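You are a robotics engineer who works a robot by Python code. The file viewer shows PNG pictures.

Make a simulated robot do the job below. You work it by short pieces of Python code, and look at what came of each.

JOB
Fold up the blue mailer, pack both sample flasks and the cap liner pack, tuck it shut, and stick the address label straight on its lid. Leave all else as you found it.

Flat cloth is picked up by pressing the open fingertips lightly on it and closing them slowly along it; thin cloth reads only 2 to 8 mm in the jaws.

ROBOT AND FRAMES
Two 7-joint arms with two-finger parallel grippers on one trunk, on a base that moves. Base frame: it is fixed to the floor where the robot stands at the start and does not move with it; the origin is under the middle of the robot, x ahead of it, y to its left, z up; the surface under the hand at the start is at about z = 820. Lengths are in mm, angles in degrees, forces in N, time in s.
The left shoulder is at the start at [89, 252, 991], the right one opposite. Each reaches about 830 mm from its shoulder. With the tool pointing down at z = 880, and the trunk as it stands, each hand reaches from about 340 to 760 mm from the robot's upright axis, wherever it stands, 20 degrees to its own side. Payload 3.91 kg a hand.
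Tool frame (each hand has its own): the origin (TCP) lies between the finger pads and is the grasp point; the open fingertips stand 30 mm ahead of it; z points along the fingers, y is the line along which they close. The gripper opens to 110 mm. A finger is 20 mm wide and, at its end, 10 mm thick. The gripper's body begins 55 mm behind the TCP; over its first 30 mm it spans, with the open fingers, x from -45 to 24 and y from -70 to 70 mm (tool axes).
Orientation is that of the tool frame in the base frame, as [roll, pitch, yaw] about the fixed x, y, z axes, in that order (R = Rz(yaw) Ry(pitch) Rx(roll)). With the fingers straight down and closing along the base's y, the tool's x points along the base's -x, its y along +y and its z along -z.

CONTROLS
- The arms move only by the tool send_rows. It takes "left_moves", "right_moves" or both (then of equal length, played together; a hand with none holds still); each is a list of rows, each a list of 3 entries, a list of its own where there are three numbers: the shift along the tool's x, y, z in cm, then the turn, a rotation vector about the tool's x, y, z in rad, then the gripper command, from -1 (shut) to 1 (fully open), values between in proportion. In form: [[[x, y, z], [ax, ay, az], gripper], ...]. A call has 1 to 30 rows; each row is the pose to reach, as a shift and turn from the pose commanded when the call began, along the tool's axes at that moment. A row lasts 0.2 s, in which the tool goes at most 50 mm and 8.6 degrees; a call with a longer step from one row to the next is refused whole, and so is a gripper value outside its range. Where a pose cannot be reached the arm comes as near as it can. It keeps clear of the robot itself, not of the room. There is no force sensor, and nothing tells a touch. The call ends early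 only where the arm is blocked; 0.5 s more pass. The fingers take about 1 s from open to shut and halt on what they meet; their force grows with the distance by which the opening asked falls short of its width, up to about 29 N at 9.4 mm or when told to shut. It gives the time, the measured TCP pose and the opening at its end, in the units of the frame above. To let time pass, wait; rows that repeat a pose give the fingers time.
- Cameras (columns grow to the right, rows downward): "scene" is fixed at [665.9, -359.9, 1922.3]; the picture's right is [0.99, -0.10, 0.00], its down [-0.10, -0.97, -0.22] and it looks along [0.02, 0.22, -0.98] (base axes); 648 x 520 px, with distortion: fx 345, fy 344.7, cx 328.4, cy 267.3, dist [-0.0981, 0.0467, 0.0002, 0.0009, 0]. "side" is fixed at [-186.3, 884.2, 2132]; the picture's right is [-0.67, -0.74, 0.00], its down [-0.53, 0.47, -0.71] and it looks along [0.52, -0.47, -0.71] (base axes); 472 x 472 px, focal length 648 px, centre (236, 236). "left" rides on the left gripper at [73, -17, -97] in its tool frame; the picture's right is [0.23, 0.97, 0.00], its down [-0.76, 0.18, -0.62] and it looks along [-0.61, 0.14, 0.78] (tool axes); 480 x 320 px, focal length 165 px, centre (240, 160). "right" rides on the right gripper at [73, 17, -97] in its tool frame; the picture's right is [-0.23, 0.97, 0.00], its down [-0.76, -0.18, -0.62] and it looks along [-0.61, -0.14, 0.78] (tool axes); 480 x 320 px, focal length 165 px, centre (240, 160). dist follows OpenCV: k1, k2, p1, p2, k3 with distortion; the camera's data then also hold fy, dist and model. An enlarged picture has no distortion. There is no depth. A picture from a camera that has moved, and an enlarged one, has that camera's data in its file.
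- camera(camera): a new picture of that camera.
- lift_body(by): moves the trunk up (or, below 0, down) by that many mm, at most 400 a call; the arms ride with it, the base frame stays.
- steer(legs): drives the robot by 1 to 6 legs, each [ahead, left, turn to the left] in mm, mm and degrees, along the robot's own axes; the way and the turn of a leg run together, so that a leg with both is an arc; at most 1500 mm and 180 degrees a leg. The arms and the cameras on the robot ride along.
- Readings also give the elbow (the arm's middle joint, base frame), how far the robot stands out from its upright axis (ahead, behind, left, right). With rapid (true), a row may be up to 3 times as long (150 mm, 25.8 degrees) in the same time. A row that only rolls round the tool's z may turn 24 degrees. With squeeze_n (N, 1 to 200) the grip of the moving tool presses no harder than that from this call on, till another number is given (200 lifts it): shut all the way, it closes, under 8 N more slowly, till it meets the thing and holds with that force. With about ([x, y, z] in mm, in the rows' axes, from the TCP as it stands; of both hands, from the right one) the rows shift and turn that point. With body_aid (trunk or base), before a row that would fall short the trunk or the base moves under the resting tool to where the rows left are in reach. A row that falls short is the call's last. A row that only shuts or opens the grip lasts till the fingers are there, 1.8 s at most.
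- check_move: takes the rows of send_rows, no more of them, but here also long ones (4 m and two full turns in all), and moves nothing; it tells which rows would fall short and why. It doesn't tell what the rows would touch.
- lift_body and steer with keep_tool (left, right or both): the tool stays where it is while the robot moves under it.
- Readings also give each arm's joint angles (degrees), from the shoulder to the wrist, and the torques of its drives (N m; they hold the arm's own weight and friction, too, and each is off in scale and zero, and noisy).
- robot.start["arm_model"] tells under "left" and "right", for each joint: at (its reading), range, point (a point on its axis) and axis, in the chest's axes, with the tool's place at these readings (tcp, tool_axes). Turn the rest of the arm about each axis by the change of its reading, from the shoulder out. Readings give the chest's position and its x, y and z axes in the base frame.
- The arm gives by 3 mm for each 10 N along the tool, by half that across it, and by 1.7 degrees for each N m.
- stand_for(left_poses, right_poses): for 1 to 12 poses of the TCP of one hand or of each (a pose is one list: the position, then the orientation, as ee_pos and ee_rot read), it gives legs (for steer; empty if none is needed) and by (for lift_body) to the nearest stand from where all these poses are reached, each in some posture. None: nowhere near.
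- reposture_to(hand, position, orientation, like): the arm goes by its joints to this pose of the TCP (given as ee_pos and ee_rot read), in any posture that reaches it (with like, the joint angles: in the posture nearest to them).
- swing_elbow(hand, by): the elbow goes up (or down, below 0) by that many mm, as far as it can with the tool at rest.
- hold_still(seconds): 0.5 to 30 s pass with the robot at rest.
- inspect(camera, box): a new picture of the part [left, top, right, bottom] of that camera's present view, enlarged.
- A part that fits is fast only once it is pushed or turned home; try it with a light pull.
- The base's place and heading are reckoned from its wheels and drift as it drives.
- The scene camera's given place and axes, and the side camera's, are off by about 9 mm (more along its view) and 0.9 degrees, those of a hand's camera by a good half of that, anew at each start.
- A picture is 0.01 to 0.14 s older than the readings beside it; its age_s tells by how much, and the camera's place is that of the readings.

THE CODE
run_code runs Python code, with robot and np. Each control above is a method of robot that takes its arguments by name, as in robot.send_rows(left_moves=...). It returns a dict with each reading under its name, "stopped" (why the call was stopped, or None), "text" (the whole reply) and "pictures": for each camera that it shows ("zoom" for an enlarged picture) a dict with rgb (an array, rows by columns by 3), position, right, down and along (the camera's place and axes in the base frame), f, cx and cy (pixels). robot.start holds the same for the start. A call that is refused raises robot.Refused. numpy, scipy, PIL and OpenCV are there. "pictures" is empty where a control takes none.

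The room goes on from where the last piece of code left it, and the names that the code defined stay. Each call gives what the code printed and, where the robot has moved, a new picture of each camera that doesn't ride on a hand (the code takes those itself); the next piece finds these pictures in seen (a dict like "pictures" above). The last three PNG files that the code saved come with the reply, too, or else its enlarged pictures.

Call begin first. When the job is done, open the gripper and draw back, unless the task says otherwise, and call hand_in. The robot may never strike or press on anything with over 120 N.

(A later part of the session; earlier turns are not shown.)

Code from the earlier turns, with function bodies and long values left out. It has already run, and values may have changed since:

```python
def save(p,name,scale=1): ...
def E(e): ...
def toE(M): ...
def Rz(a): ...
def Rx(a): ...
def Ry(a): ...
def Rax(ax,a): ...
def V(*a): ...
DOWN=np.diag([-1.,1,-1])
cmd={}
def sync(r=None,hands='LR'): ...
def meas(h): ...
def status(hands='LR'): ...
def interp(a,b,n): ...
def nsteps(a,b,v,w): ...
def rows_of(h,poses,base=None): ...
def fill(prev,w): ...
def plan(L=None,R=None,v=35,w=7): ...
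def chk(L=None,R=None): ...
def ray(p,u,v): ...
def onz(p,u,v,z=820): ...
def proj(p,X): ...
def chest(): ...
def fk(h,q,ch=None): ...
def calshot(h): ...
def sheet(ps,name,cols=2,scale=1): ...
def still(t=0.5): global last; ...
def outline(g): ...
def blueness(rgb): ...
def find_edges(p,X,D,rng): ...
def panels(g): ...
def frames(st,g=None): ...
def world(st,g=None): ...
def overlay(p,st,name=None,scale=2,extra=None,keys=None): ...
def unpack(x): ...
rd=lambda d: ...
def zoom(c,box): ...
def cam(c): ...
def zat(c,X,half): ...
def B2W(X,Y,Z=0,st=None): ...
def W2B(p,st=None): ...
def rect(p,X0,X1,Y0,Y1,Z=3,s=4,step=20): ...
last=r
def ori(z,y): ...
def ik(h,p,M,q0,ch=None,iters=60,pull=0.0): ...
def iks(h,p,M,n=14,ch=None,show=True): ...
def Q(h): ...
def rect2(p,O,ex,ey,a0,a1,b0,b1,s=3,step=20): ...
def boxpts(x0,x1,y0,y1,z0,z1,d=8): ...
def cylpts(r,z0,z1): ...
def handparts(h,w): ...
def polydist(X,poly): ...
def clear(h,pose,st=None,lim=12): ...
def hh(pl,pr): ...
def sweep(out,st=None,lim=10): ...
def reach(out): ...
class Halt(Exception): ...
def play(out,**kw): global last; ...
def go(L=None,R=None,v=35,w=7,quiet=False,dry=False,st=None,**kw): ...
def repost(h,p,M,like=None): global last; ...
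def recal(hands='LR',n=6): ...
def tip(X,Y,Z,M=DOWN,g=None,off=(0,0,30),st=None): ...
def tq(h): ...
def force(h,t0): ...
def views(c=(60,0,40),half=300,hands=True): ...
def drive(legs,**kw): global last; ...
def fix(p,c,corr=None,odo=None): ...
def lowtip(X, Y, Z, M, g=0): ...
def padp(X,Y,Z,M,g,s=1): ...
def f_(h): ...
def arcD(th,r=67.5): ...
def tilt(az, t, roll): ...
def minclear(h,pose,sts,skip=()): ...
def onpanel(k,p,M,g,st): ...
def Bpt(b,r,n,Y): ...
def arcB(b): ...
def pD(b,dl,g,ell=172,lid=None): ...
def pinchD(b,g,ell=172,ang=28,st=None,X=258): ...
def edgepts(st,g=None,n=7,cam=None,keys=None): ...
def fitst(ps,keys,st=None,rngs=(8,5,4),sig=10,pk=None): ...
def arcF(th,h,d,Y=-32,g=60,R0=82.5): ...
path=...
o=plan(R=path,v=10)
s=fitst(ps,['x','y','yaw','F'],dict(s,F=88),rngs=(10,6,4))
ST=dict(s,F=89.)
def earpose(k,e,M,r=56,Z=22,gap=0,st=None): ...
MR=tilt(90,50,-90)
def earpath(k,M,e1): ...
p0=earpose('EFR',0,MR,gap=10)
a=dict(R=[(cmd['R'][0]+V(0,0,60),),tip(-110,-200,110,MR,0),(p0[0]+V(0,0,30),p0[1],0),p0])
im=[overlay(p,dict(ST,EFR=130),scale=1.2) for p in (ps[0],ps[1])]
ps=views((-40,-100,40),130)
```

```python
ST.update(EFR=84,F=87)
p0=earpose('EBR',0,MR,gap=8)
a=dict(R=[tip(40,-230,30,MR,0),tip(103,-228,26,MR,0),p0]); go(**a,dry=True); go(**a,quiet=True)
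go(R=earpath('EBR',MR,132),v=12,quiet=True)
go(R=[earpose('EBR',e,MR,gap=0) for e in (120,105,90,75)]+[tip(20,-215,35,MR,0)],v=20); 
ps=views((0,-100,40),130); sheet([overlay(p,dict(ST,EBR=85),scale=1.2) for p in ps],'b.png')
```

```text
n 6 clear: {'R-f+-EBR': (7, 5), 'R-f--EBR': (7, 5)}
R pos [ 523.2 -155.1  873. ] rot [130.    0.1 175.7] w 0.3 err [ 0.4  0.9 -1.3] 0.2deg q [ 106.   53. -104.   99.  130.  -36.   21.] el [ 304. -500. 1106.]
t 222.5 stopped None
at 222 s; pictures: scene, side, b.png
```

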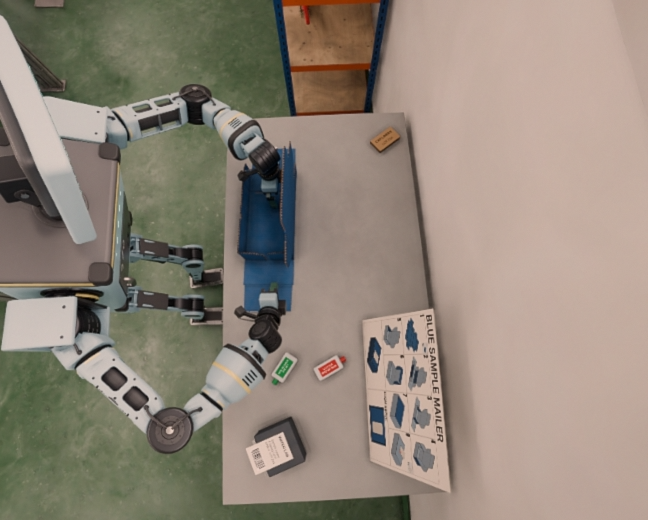

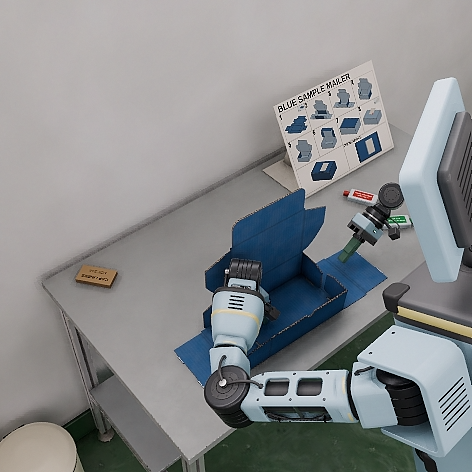

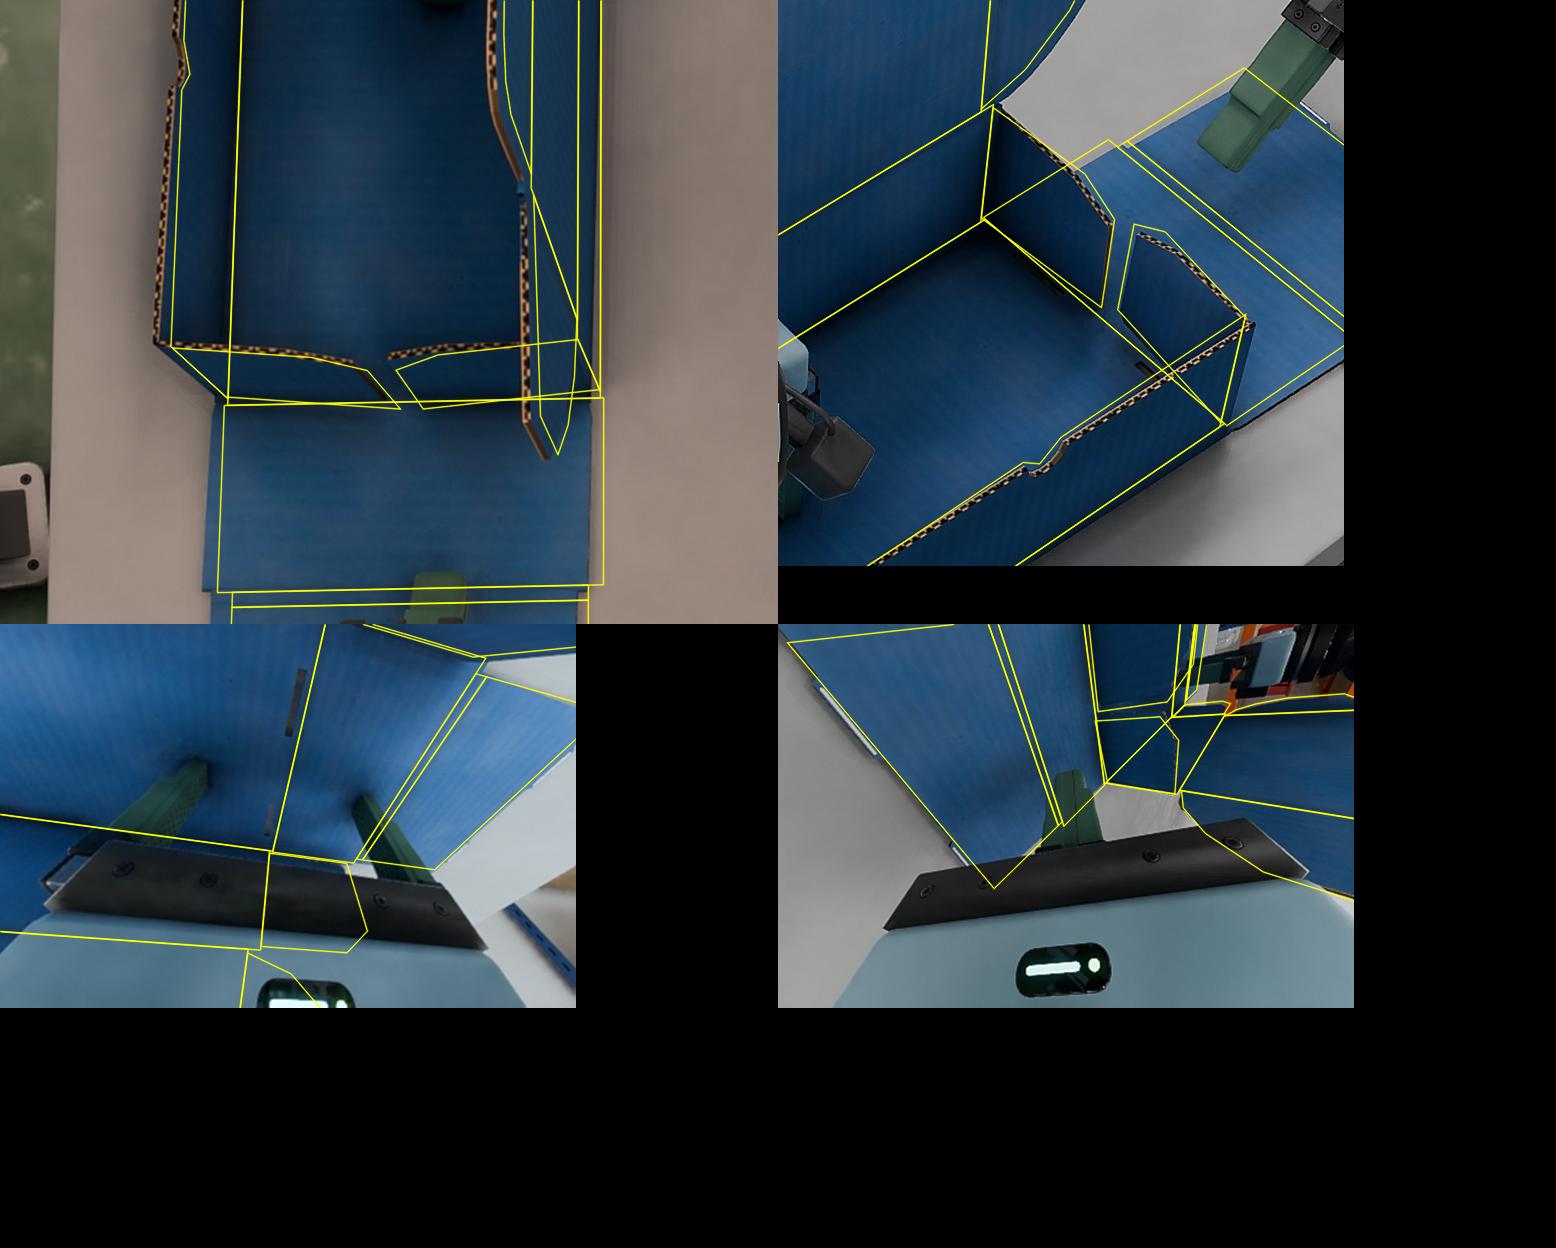

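```python
ST.update(EBR=85,F=86)
ST=fitst(views((0,0,40),300),['x','y','yaw'],rngs=(10,6,4))
MHL=Rz(-90)@DOWN
go(L=tip(10,125,30,DOWN,110),quiet=True)
def MPs(s,t): return Rx(-s*t)@DOWN
def dirs(s,a): return V(0,s*np.cos(np.radians(a)),np.sin(np.radians(a)))
def arcI(s,phi,d,h,g=50,t=3):
    p=V(0,s*208.8,1.35)+6.6*dirs(s,phi/2)+(81.3-d)*dirs(s,phi)+1.35*dirs(s,phi-90)*np.sin(np.radians(phi))-V(0,0,h)
    return padp(*p,MPs(s,t),g,s)
a=dict(L=[tip(0,100,40,Rz(-45)@DOWN,80),tip(-5,55,30,MHL,70),tip(-5,55,8,MHL,70)],R=[tip(0,-240,70,MR,0),arcI(-1,0,-12,-60,g=80),arcI(-1,0,-8,-6,g=80)]); go(**a,dry=True); go(**a); recal()
```

```text
[36, 90, 10, 18] med 0.70 {'x': 518.7, 'y': 82.7, 'yaw': -5.5}
n 16 clear: {'L-f+-table': (8, 15), 'L-f+-base': (7, 15), 'L-f--table': (8, 15), 'L-f--base': (7, 15), 'R-f--table': (7, 15), 'R-f--IR': (9, 15)}
L pos [518.  138.2 857.8] rot [-179.8   -0.1   84.4] w 70.0 err [-1.   0.3 -0.2] 0.2deg q [ 92.  31. -76.  98.  71. -94. -32.] el [ 360.  402. 1036.]
R pos [ 492.8 -181.4  858.5] rot [177.    0.3 174.5] w 79.8 err [-0.3  1.  -0.9] 0.3deg q [ 129.   36. -126.  108.   93.  -58.   73.] el [ 360. -426. 1199.]
t 227.5 stopped None
recal L [-0.3 -0.5 -0.6] [ 0.1  0.2 -0.1] [0.4 0.7 1. ]
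recal R [-0.5  0.7  0.3] [-0.  -0.3  0. ] [0.6 0.6 0.8]
at 231 s; pictures: scene, side, 465_zoom.png, 466_zoom.png
```

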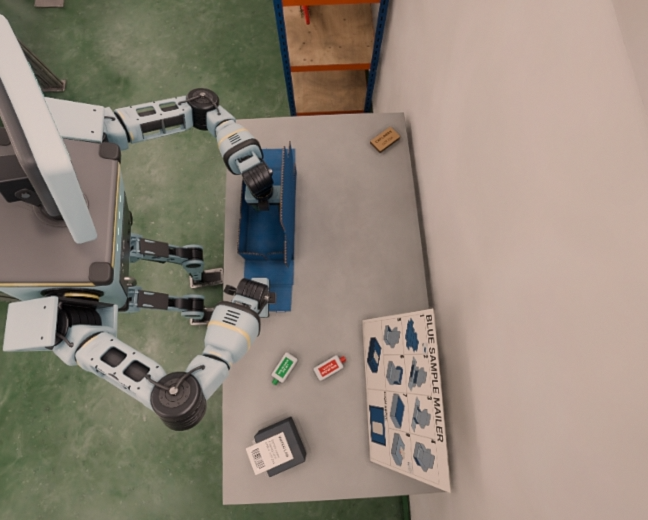

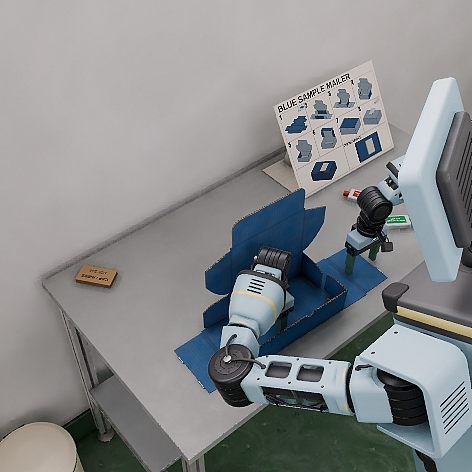

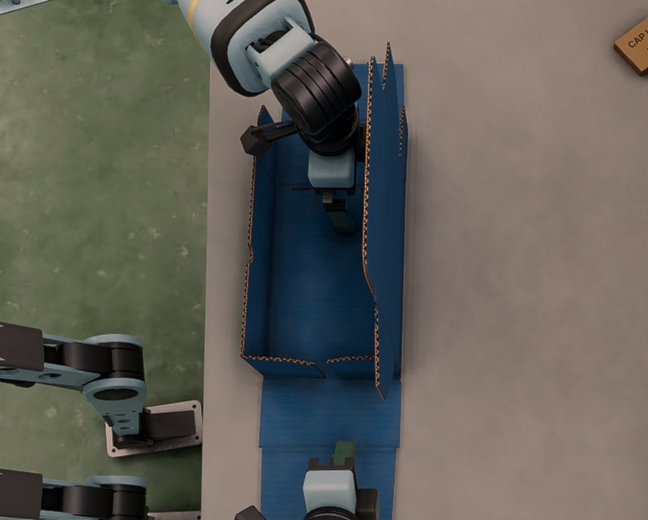

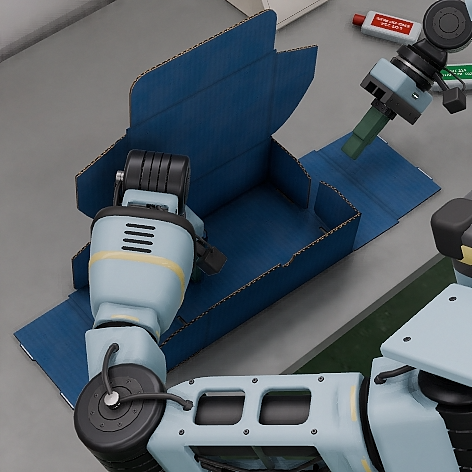

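```python
t0={h:tq(h) for h in 'LR'}
go(L=tip(-5,55,-6,MHL,70),R=arcI(-1,0,-5,2.0,g=80),v=4,quiet=True); print(f_('L'),f_('R'))
go(R=arcI(-1,0,5.5,2.0,g=80),v=3,quiet=True); print(f_('L'),f_('R'),last['right_grip_width'])
go(R=[arcI(-1,t,5.5,2,g=80) for t in np.arange(5,41,5)],v=9,quiet=True); print(f_('L'),f_('R'),last['right_grip_width'])
ps=views((0,-200,40),140); sheet([overlay(p,dict(ST,PR=20,IR=20),scale=1.2) for p in ps],'b.png')
```

```text
[-2.6  3.3 19.9] [ 0.7 -0.4  0.5]
[-2.9  4.  19.5] [-0.9 -8.2  2.9] 81.4
[-2.2  4.4 19.2] [ -2.1 -11.2   4.5] 82.0
at 235 s; pictures: scene, side, b.png
```

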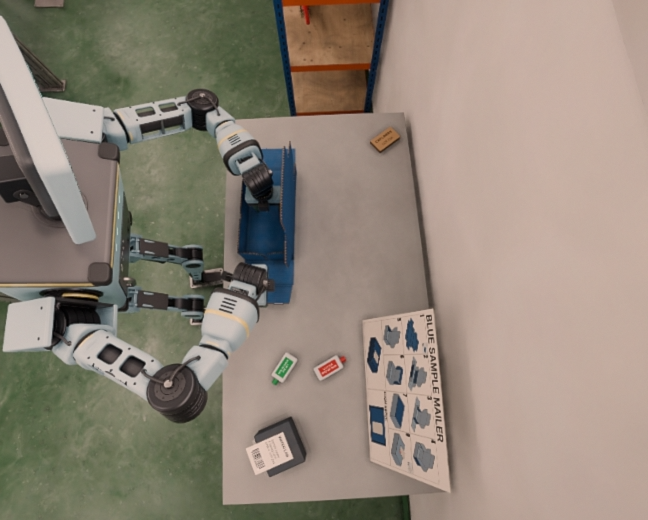

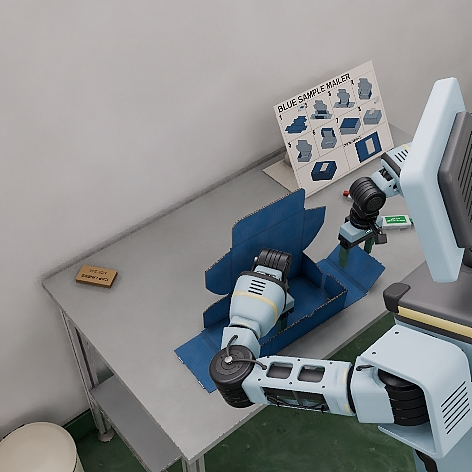

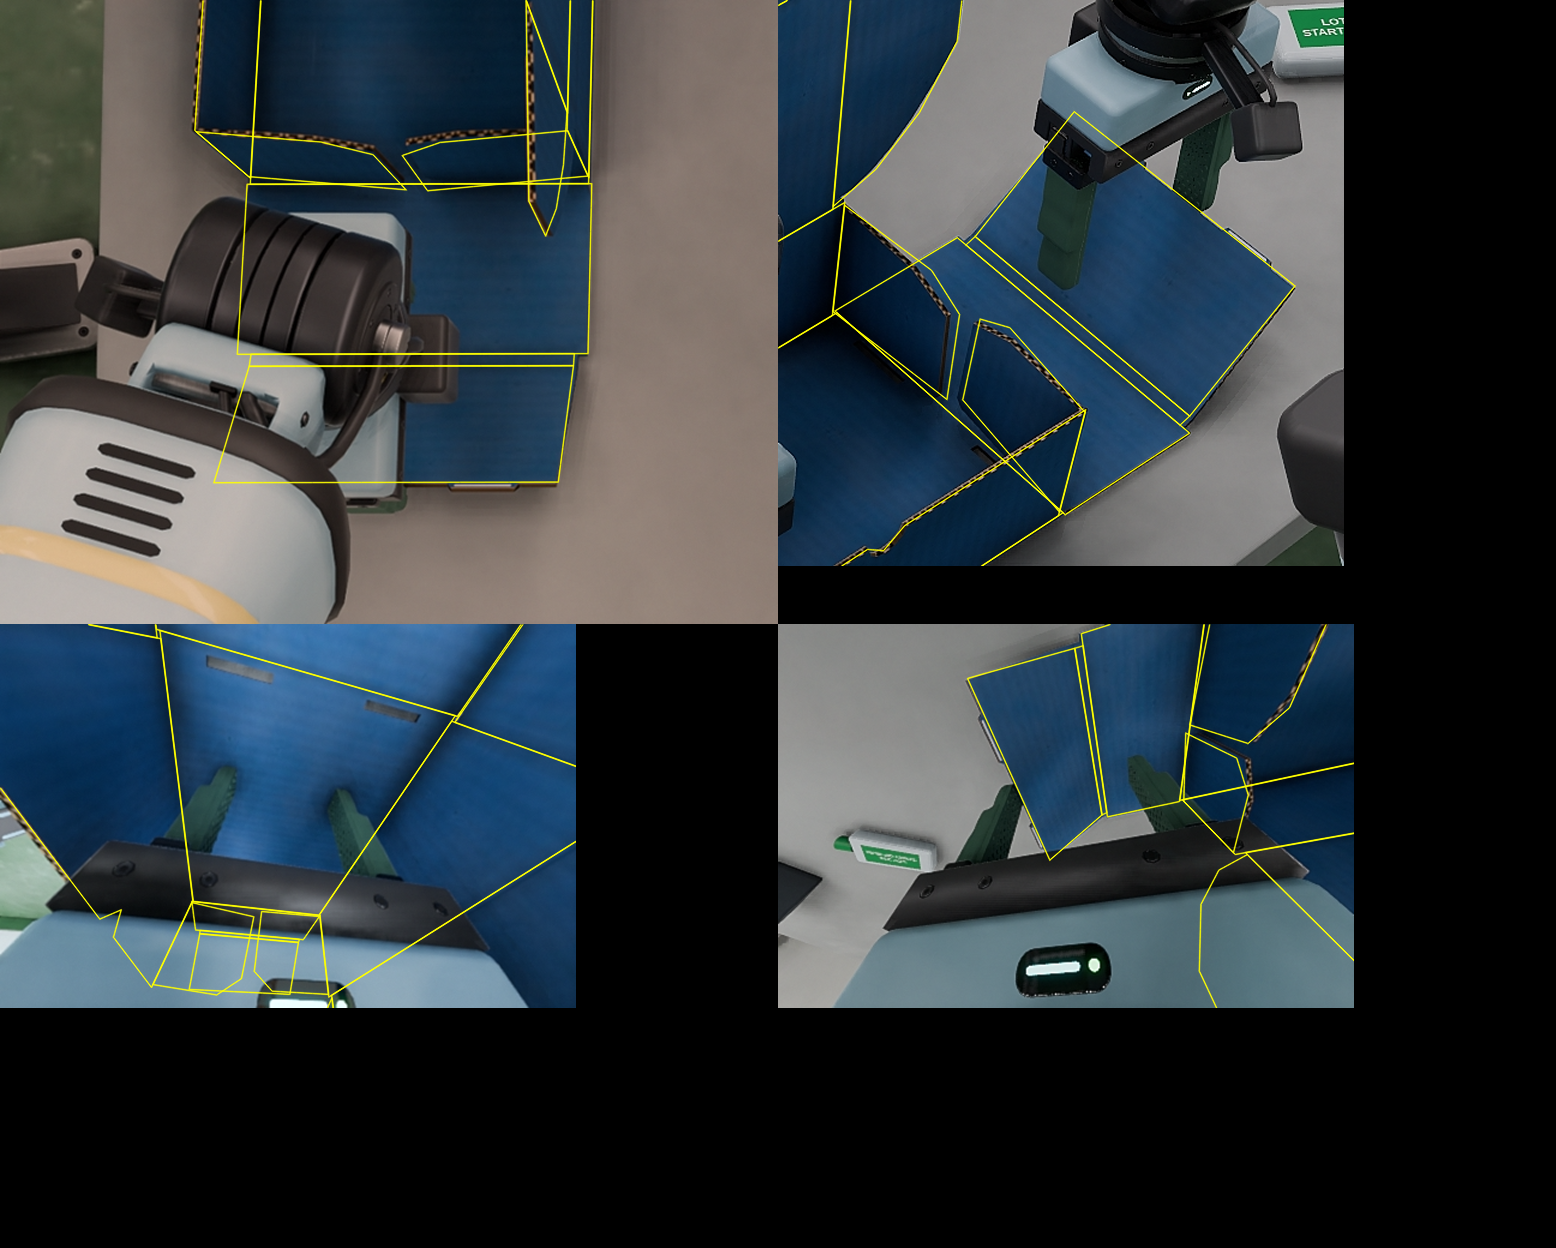

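```python
go(R=[arcI(-1,t,np.interp(t,[40,70,90],[5,2.5,1]),2.5,g=80) for t in np.arange(45,101,5)],v=9,quiet=True); print(f_('L'),f_('R'),last['right_grip_width'])
ps=views((0,-200,40),140); im=[overlay(p,dict(ST,PR=49,IR=49),scale=1.2) for p in (ps[1],ps[3])]
go(R=[arcI(-1,t,0,2.5,g=80) for t in (90,75,60,45)]+[arcI(-1,30,-15,-30,g=80)],v=18,quiet=True)
ps=views((0,-200,40),140); s=fitst(ps,['x','y','yaw','PR','IR'],dict(ST,PR=22,IR=22),rngs=(20,10,5),sig=15)
sheet(im+[overlay(p,s,scale=1.2) for p in (ps[1],ps[3])],'b.png')
```

```text
[-2.9  2.9 19.1] [-1.5 -1.1 -0.9] 80.2
[12, 32, 2, 21] med 0.57 {'x': 518.7, 'y': 85.5, 'yaw': -5.4, 'PR': 21.5, 'IR': 24.8}
at 241 s; pictures: scene, side, b.png
```

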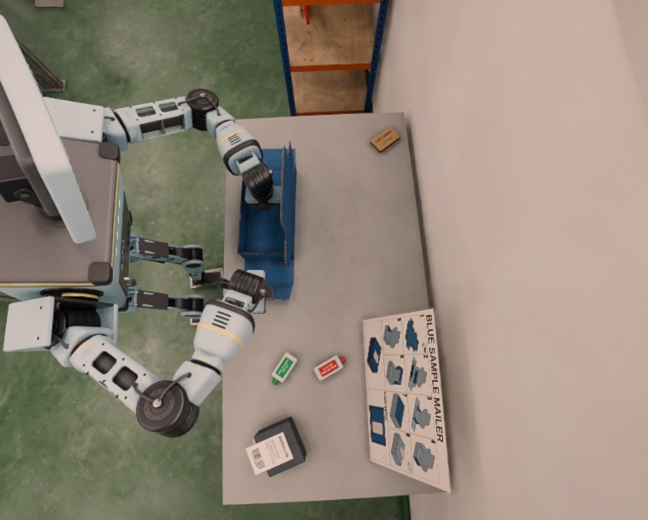

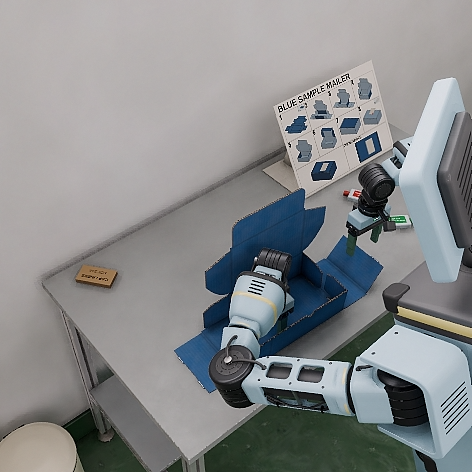

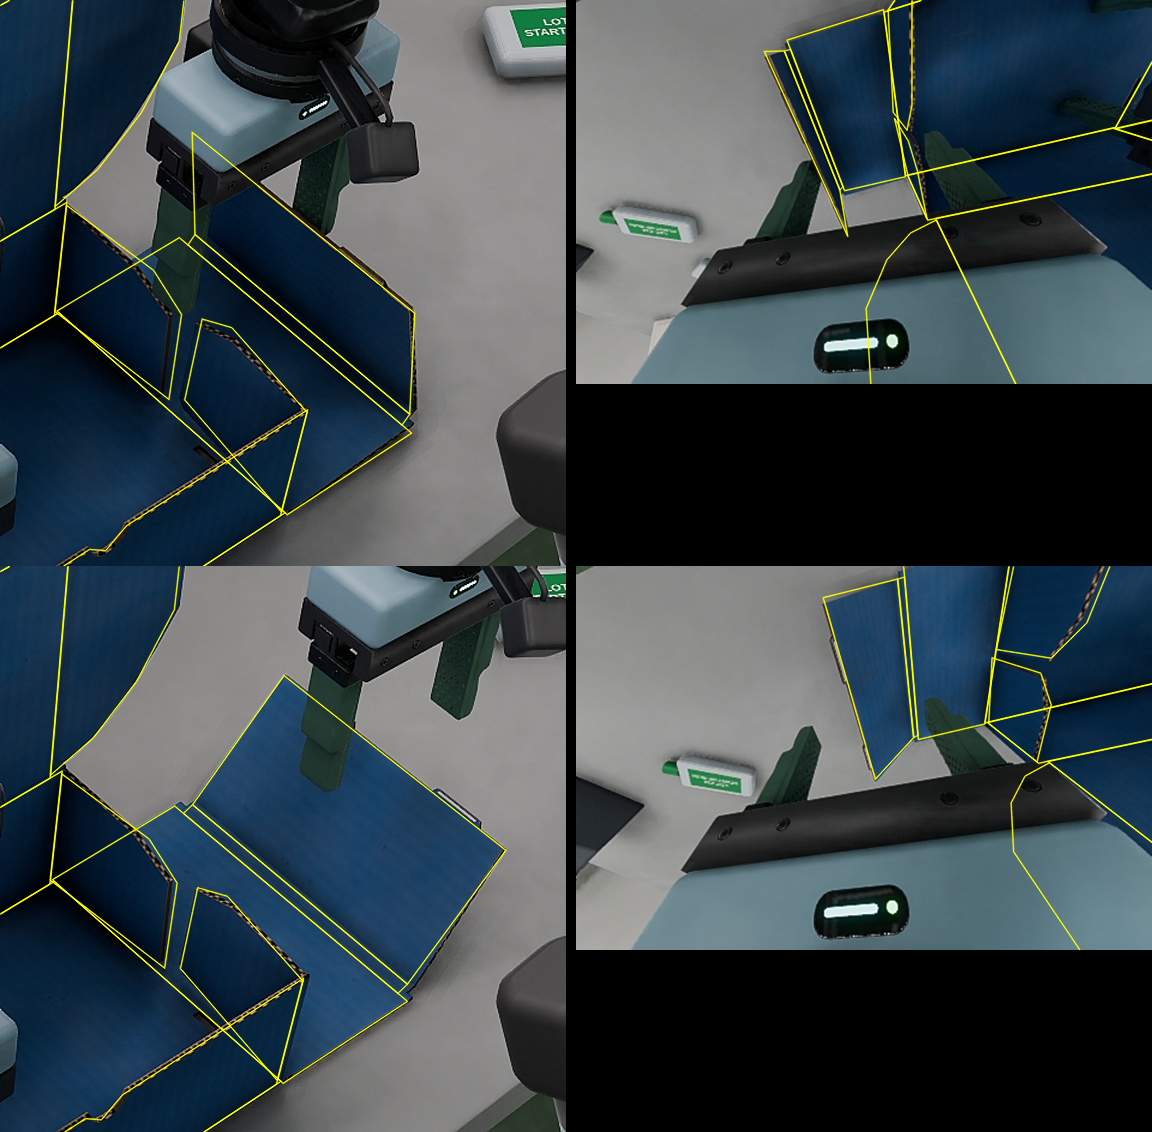

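```python
ST=s
def pushI(s,phi,M,r=55,gap=0):
    n=dirs(s,phi-90); cor=np.array([[a,b,0] for a in(-10,10) for b in(-10,10)])@M.T
    ci=cor[np.argmin(cor@n+1e-3*cor[:,0])].copy(); ci[0]=0
    p=V(0,s*208.8,1.35)+6.6*dirs(s,phi/2)+r*dirs(s,phi)+n*(1.35+gap-(cor@n).min())
    return tip(*p,M,0)
MR2=tilt(90,55,-90)
a=dict(R=[tip(0,-290,85,MR2,0),tip(0,-295,40,MR2,0),pushI(-1,46,MR2,gap=6)]); go(**a,dry=True)
path=[pushI(-1,p,MR2) for p in np.arange(50,171,8)]
sweep(plan(R=path,v=99,w=99),lambda u:dict(ST,PR=25+60*u,IR=25+60*u),8)
go(**a,quiet=True); go(R=path[:8],v=12,quiet=True)
ps=views((0,-180,40),140); im=[overlay(p,dict(ST,PR=53,IR=53),scale=1.2) for p in (ps[1],ps[3])]; sheet(im,'b.png')
```

```text
n 11 clear: {'R-f+-IR': (5, 10)}
n 16 clear: {'R-f+-IR': (-1, 9), 'R-f--IR': (-1, 15)}
at 246 s; pictures: scene, side, b.png
```

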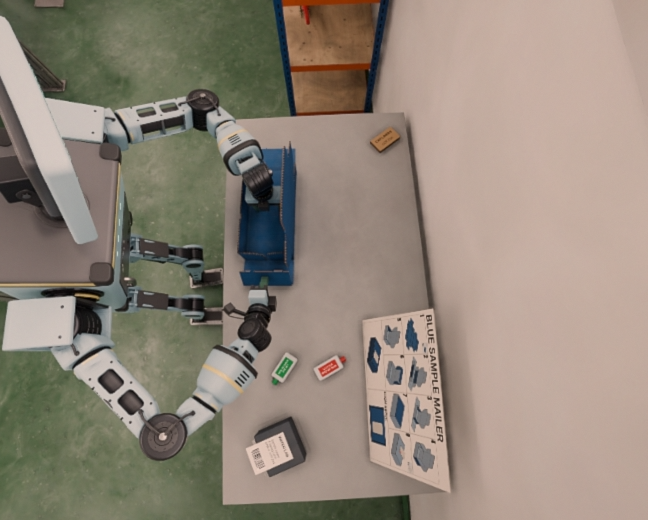

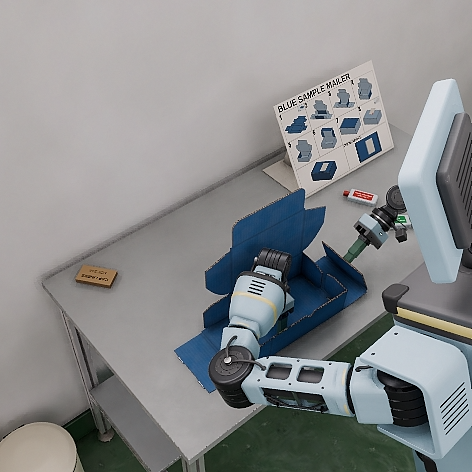

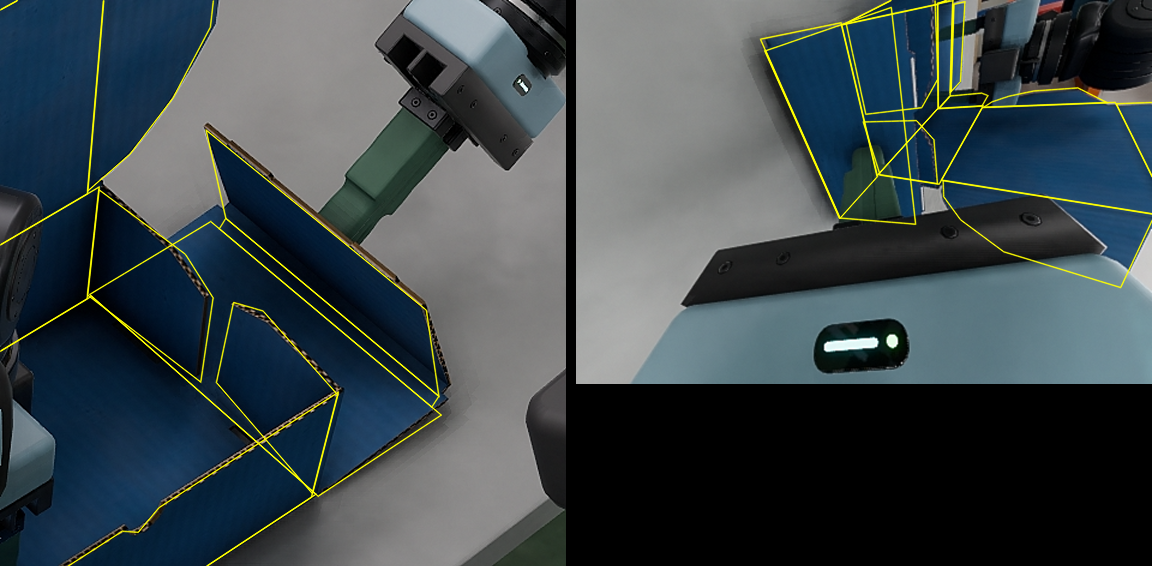

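```python
t0['R']=tq('R')
go(R=path[8:],v=10,quiet=True); print(f_('R'),meas('R')[0]-cmd['R'][0])
ps=views((0,-180,40),140); im=[overlay(p,dict(ST,PR=85,IR=85),scale=1.2) for p in (ps[1],ps[3])]
go(R=[pushI(-1,p,MR2) for p in (160,145,130,115,100,85,70)],v=18,quiet=True)
ps=views((0,-180,40),140); s=fitst(ps,['x','y','yaw','PR','IR','SR'],dict(ST,PR=50,IR=50),rngs=(20,10,5),sig=15)
sheet(im+[overlay(p,s,scale=1.2) for p in (ps[1],ps[3])],'b.png')
```

```text
[ 1.7  0.3 -0.5] [ 1.7 -1.2  1.1]
[10, 19, 0, 31] med 0.75 {'x': 518.4, 'y': 85.3, 'yaw': -5.9, 'PR': 31.7, 'IR': 70.4, 'SR': -1.9}
at 250 s; pictures: scene, side, b.png
```

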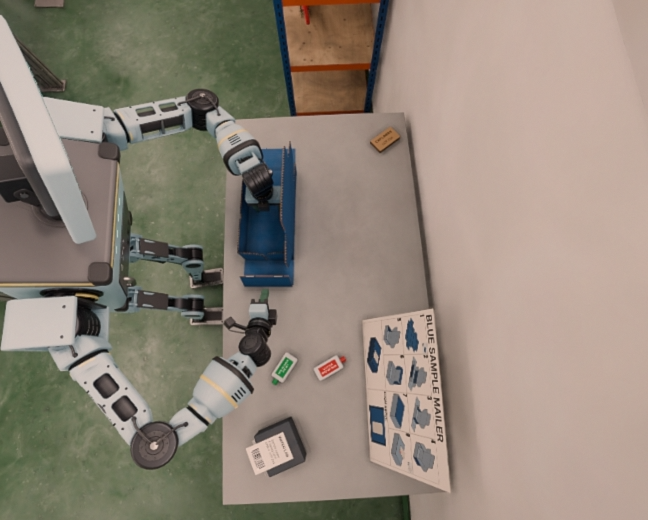

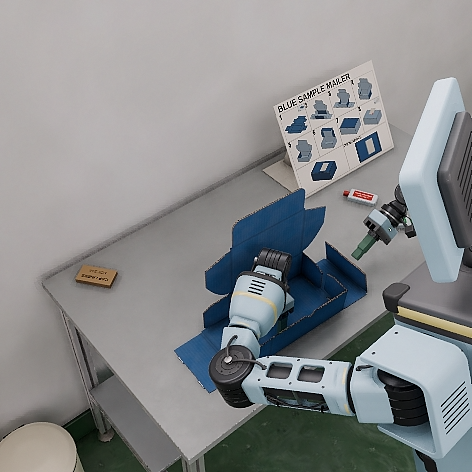

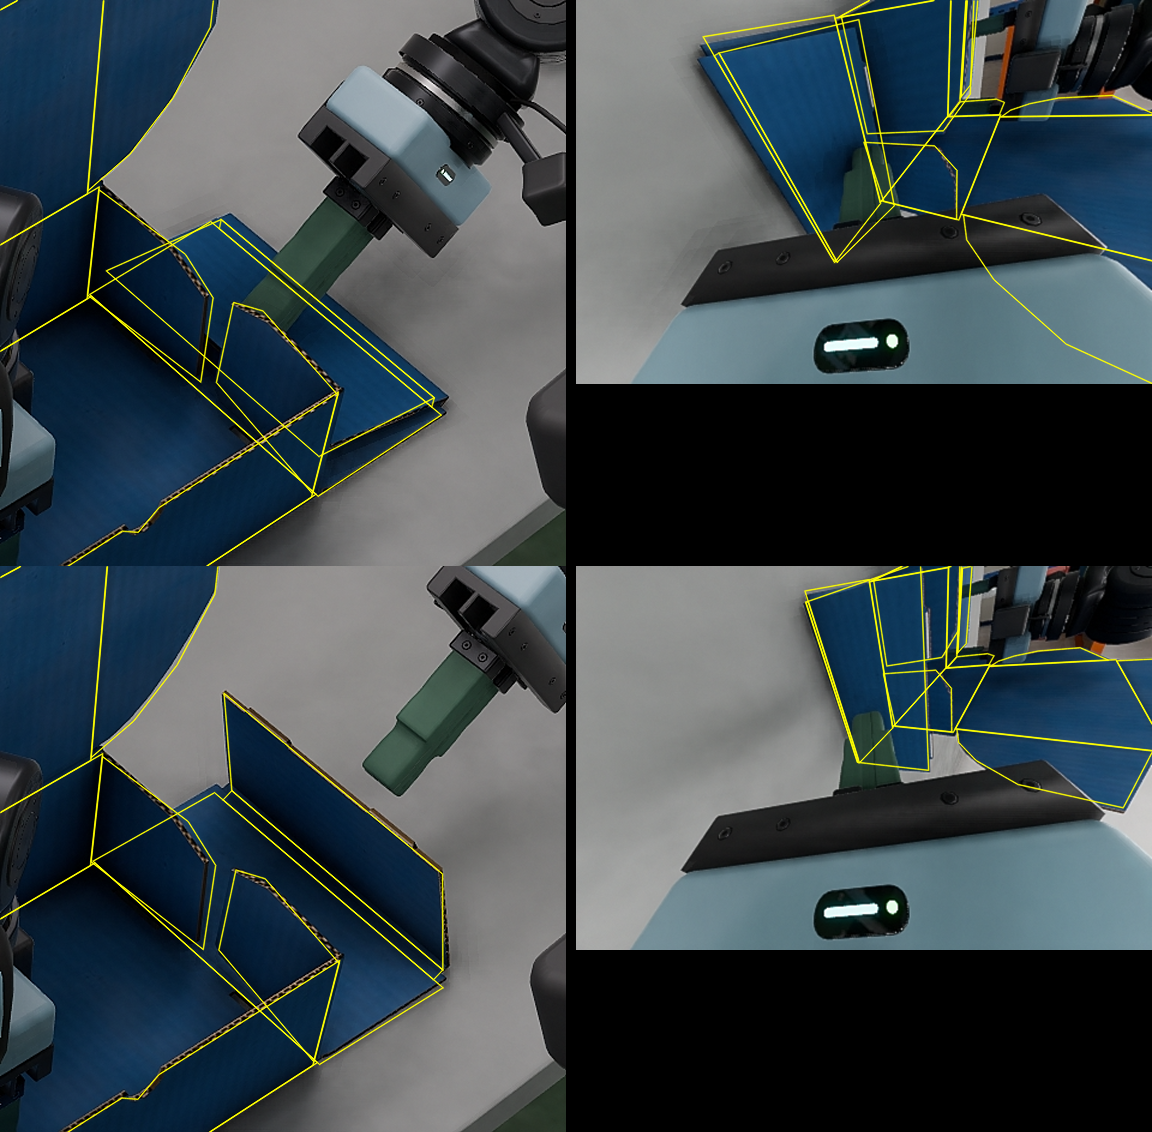

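```python
ST.update(x=518.5,y=85.0,yaw=-5.7,PR=48,IR=53,SR=0)
def arcS(s,th,d,h,g=70,t=15):
    M=MPs(s,t); up=-M[:,2]; o=V(0,s*125.5,1.35); ra,no=dirs(s,th),dirs(s,th+90)
    if th<=40: p=o+ra*88.9+no*5.1-up*h
    elif th<=90-t: p=o+ra*84.2+no*(-1.0)-up*(h-6.6) if h>8 else o+ra*88.9+no*5.1-up*h
    else: p=o+ra*(84.2-(h-6.6))+no*(-1.35)
    return padp(*(p-ra*d),M,g,s)
for th,h in((0,3.8),(20,3.8),(40,3.8),(60,3.8),(28,19),(40,19),(60,19),(75,19),(90,19)):
    p=arcS(-1,th,0,h); print(th,h,{'-'.join(k):round(v) for k,v in clear('R',p,dict(ST,SR=th),12).items()},round(hh(cmd['L'],p)))
a=dict(R=[tip(0,-245,120,MR2,0),arcS(-1,0,-10,-100,g=70),arcS(-1,0,-8,-4)]); go(**a,dry=True); go(**a)
```

```text
0 3.8 {'f+-EFR': 3, 'f+-EBR': 4, 'f--table': 0, 'f--SR': 4, 'f--PR': 0, 'f--IR': -1, 'body-IR': 5} 148
20 3.8 {'f+-EFR': -1, 'f+-EBR': -1, 'f+-IR': 10, 'f--SR': 3, 'f--PR': -1, 'f--IR': -1} 139
40 3.8 {'f+-EFR': 9, 'f+-EBR': 8, 'f+-IR': -1, 'f--SR': 4, 'f--PR': 0, 'f--IR': -1} 120
60 3.8 {'f+-IR': -1, 'f--SR': 2, 'f--PR': 0, 'f--IR': -1} 95
28 19 {'f+-EFR': -1, 'f+-EBR': -1, 'f+-IR': 3, 'f--SR': -1, 'f--PR': -1, 'f--IR': -1} 130
40 19 {'f+-EFR': 9, 'f+-EBR': 8, 'f+-IR': 0, 'f--SR': 0, 'f--PR': -1, 'f--IR': -1} 117
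60 19 {'f+-IR': -1, 'f--SR': -1, 'f--PR': -1, 'f--IR': 3} 96
75 19 {'f+-IR': -1, 'f--EFR': 11, 'f--SR': -1, 'f--PR': -1, 'f--IR': 5} 76
90 19 {'f+-IR': 11, 'f--EFR': -1, 'f--EBR': 0, 'f--SR': -1, 'f--PR': 3, 'f--IR': 9} 57
n 11 clear: {'R-f--table': (8, 10), 'R-f--PR': (9, 10), 'R-f--IR': (8, 10)}
R pos [ 498.4 -110.8  868.2] rot [164.9  -0.3 174.4] w 69.8 err [-0.5  0.6 -0.2] 0.3deg q [ 129.   31. -125.  106.  100.  -46.   72.] el [ 375. -401. 1201.]
t 252.2 stopped None
at 252 s; pictures: scene, side
```

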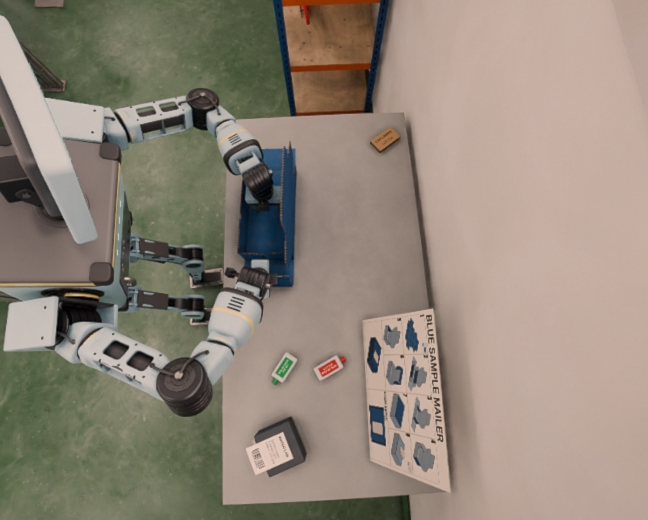

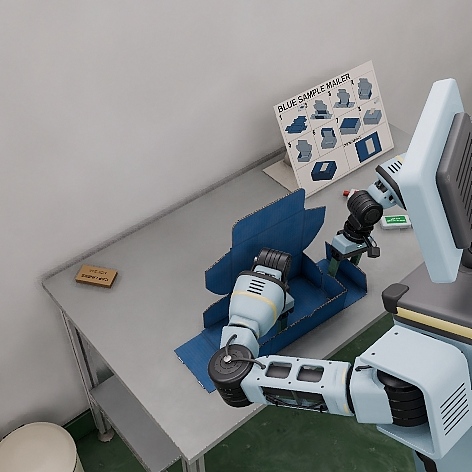

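```python
for th,h in((0,3.8),(20,3.8),(40,3.8),(60,3.8),(28,19),(40,19),(60,19),(75,19),(90,19)):
    p=arcS(-1,th,0,h,g=110); print(th,h,{'-'.join(k):round(v) for k,v in clear('R',p,dict(ST,SR=th),14).items()},round(hh(cmd['L'],p)))
def up(p,dz,g=None): return (p[0]+V(0,0,dz),p[1],p[2] if g is None else g)
p0=arcS(-1,0,-6,-3,g=110)
a=dict(R=[up(cmd['R'],75),up(p0,75),up(p0,75),p0]); go(**a,dry=True)
```

```text
0 3.8 {'f+-EFR': 11, 'f+-EBR': 10, 'f--table': 0, 'f--SR': 4, 'f--PR': 0, 'f--IR': -1, 'body-IR': 5} 109
20 3.8 {'f--SR': 3, 'f--PR': -1, 'f--IR': -1} 99
40 3.8 {'f--SR': 4, 'f--PR': 0, 'f--IR': -1} 81
60 3.8 {'f--SR': 2, 'f--PR': 0, 'f--IR': -1} 56
28 19 {'f--SR': -1, 'f--PR': -1, 'f--IR': -1} 90
40 19 {'f--SR': 0, 'f--PR': -1, 'f--IR': -1} 77
60 19 {'f--SR': -1, 'f--PR': -1, 'f--IR': 3} 57
75 19 {'f--EFR': 11, 'f--EBR': 13, 'f--SR': -1, 'f--PR': -1, 'f--IR': 5} 37
90 19 {'f--EFR': -1, 'f--EBR': 0, 'f--SR': -1, 'f--PR': 3, 'f--IR': 9} 19
n 8 clear: {'R-f+-EFR': (6, 7), 'R-f+-EBR': (4, 7), 'R-f--table': (7, 7), 'R-f--PR': (6, 7), 'R-f--IR': (5, 7)}
at 252 s; pictures: scene, side
```

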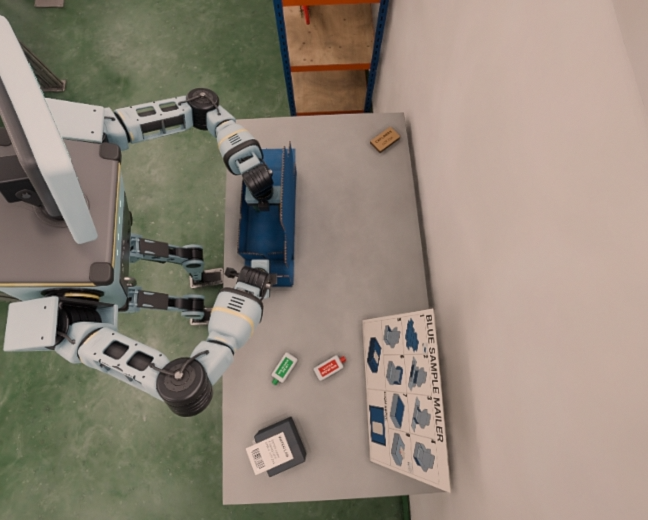

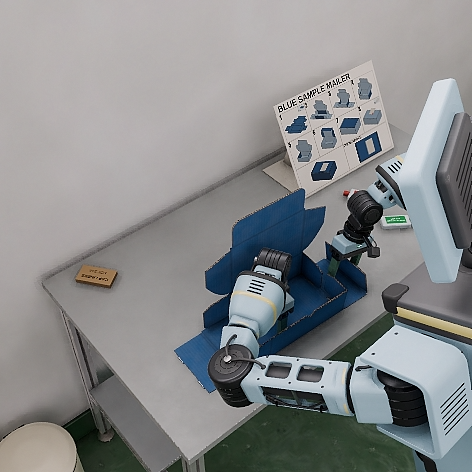

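```python
go(R=[up(cmd['R'],75),up(p0,75)],quiet=True); still(); go(R=p0,v=15,quiet=True)
t0['R']=tq('R')
go(R=arcS(-1,0,-4,3.8,g=110),v=3,quiet=True); print(f_('R'))
go(R=arcS(-1,0,4.5,3.8,g=110),v=3,quiet=True); print(f_('R'))
go(R=[arcS(-1,t,4.5,3.8,g=110) for t in np.arange(5,36,5)],v=9,quiet=True); print(f_('R'))
ps=views((0,-160,50),140); sheet([overlay(p,dict(ST,SR=34),scale=1.2) for p in (ps[1],ps[3])],'b.png')
```

```text
[-0.8 -1.4  1.3]
[ -2.6 -12.8   3.2]
[ -2.  -13.6   6.1]
at 259 s; pictures: scene, side, b.png
```

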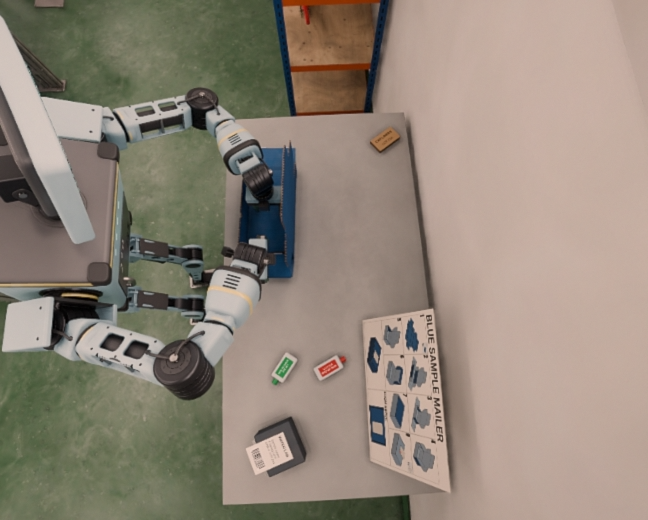

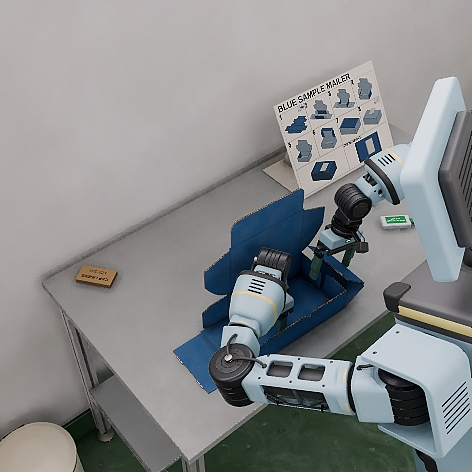

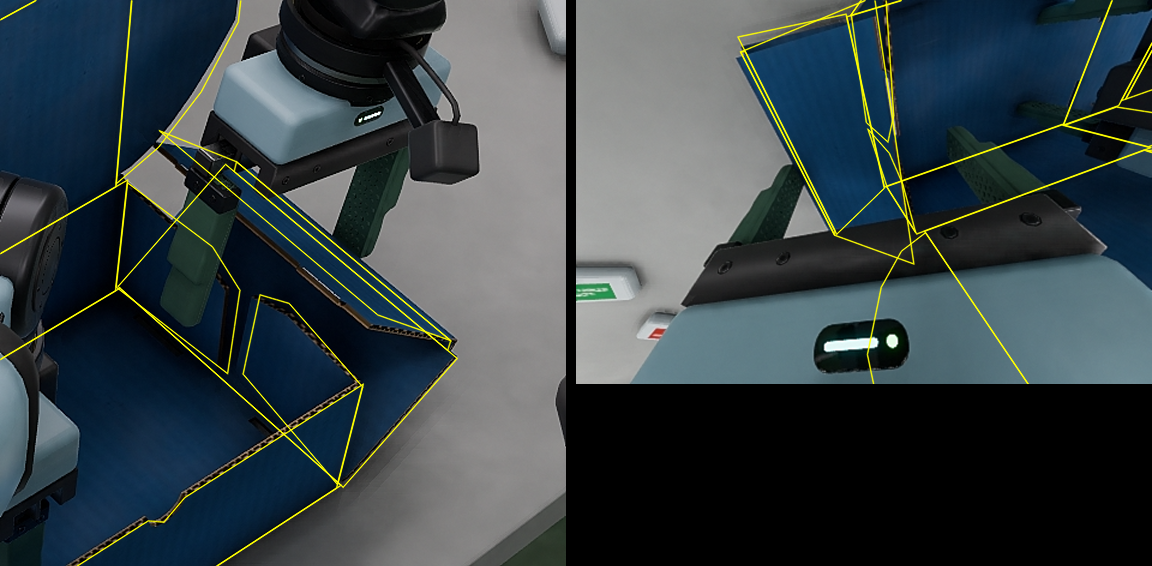

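```python
go(R=[arcS(-1,t,np.interp(t,[35,60],[4.5,3]),3.8,g=110) for t in np.arange(40,66,5)],v=9,quiet=True); print(f_('R'))
ps=views((0,-140,60),140); im=[overlay(p,dict(ST,SR=64),scale=1.2) for p in (ps[1],ps[3])]
go(R=[arcS(-1,t,d,3.8,g=110) for t,d in ((55,2),(45,1),(35,-1),(28,-6))],v=12,quiet=True)
ps=views((0,-140,60),140); s=fitst(ps,['x','y','yaw','SR','IR'],dict(ST,SR=33),rngs=(14,8,5),sig=8)
sheet(im+[overlay(p,s,scale=1.2) for p in (ps[1],ps[3])],'b.png')
```

```text
[-2.6 -8.8 12.2]
[3, 12, 1, 2] med 0.41 {'x': 519.7, 'y': 88.1, 'yaw': -5.6, 'SR': 54.1, 'IR': 53.0}
at 263 s; pictures: scene, side, b.png
```

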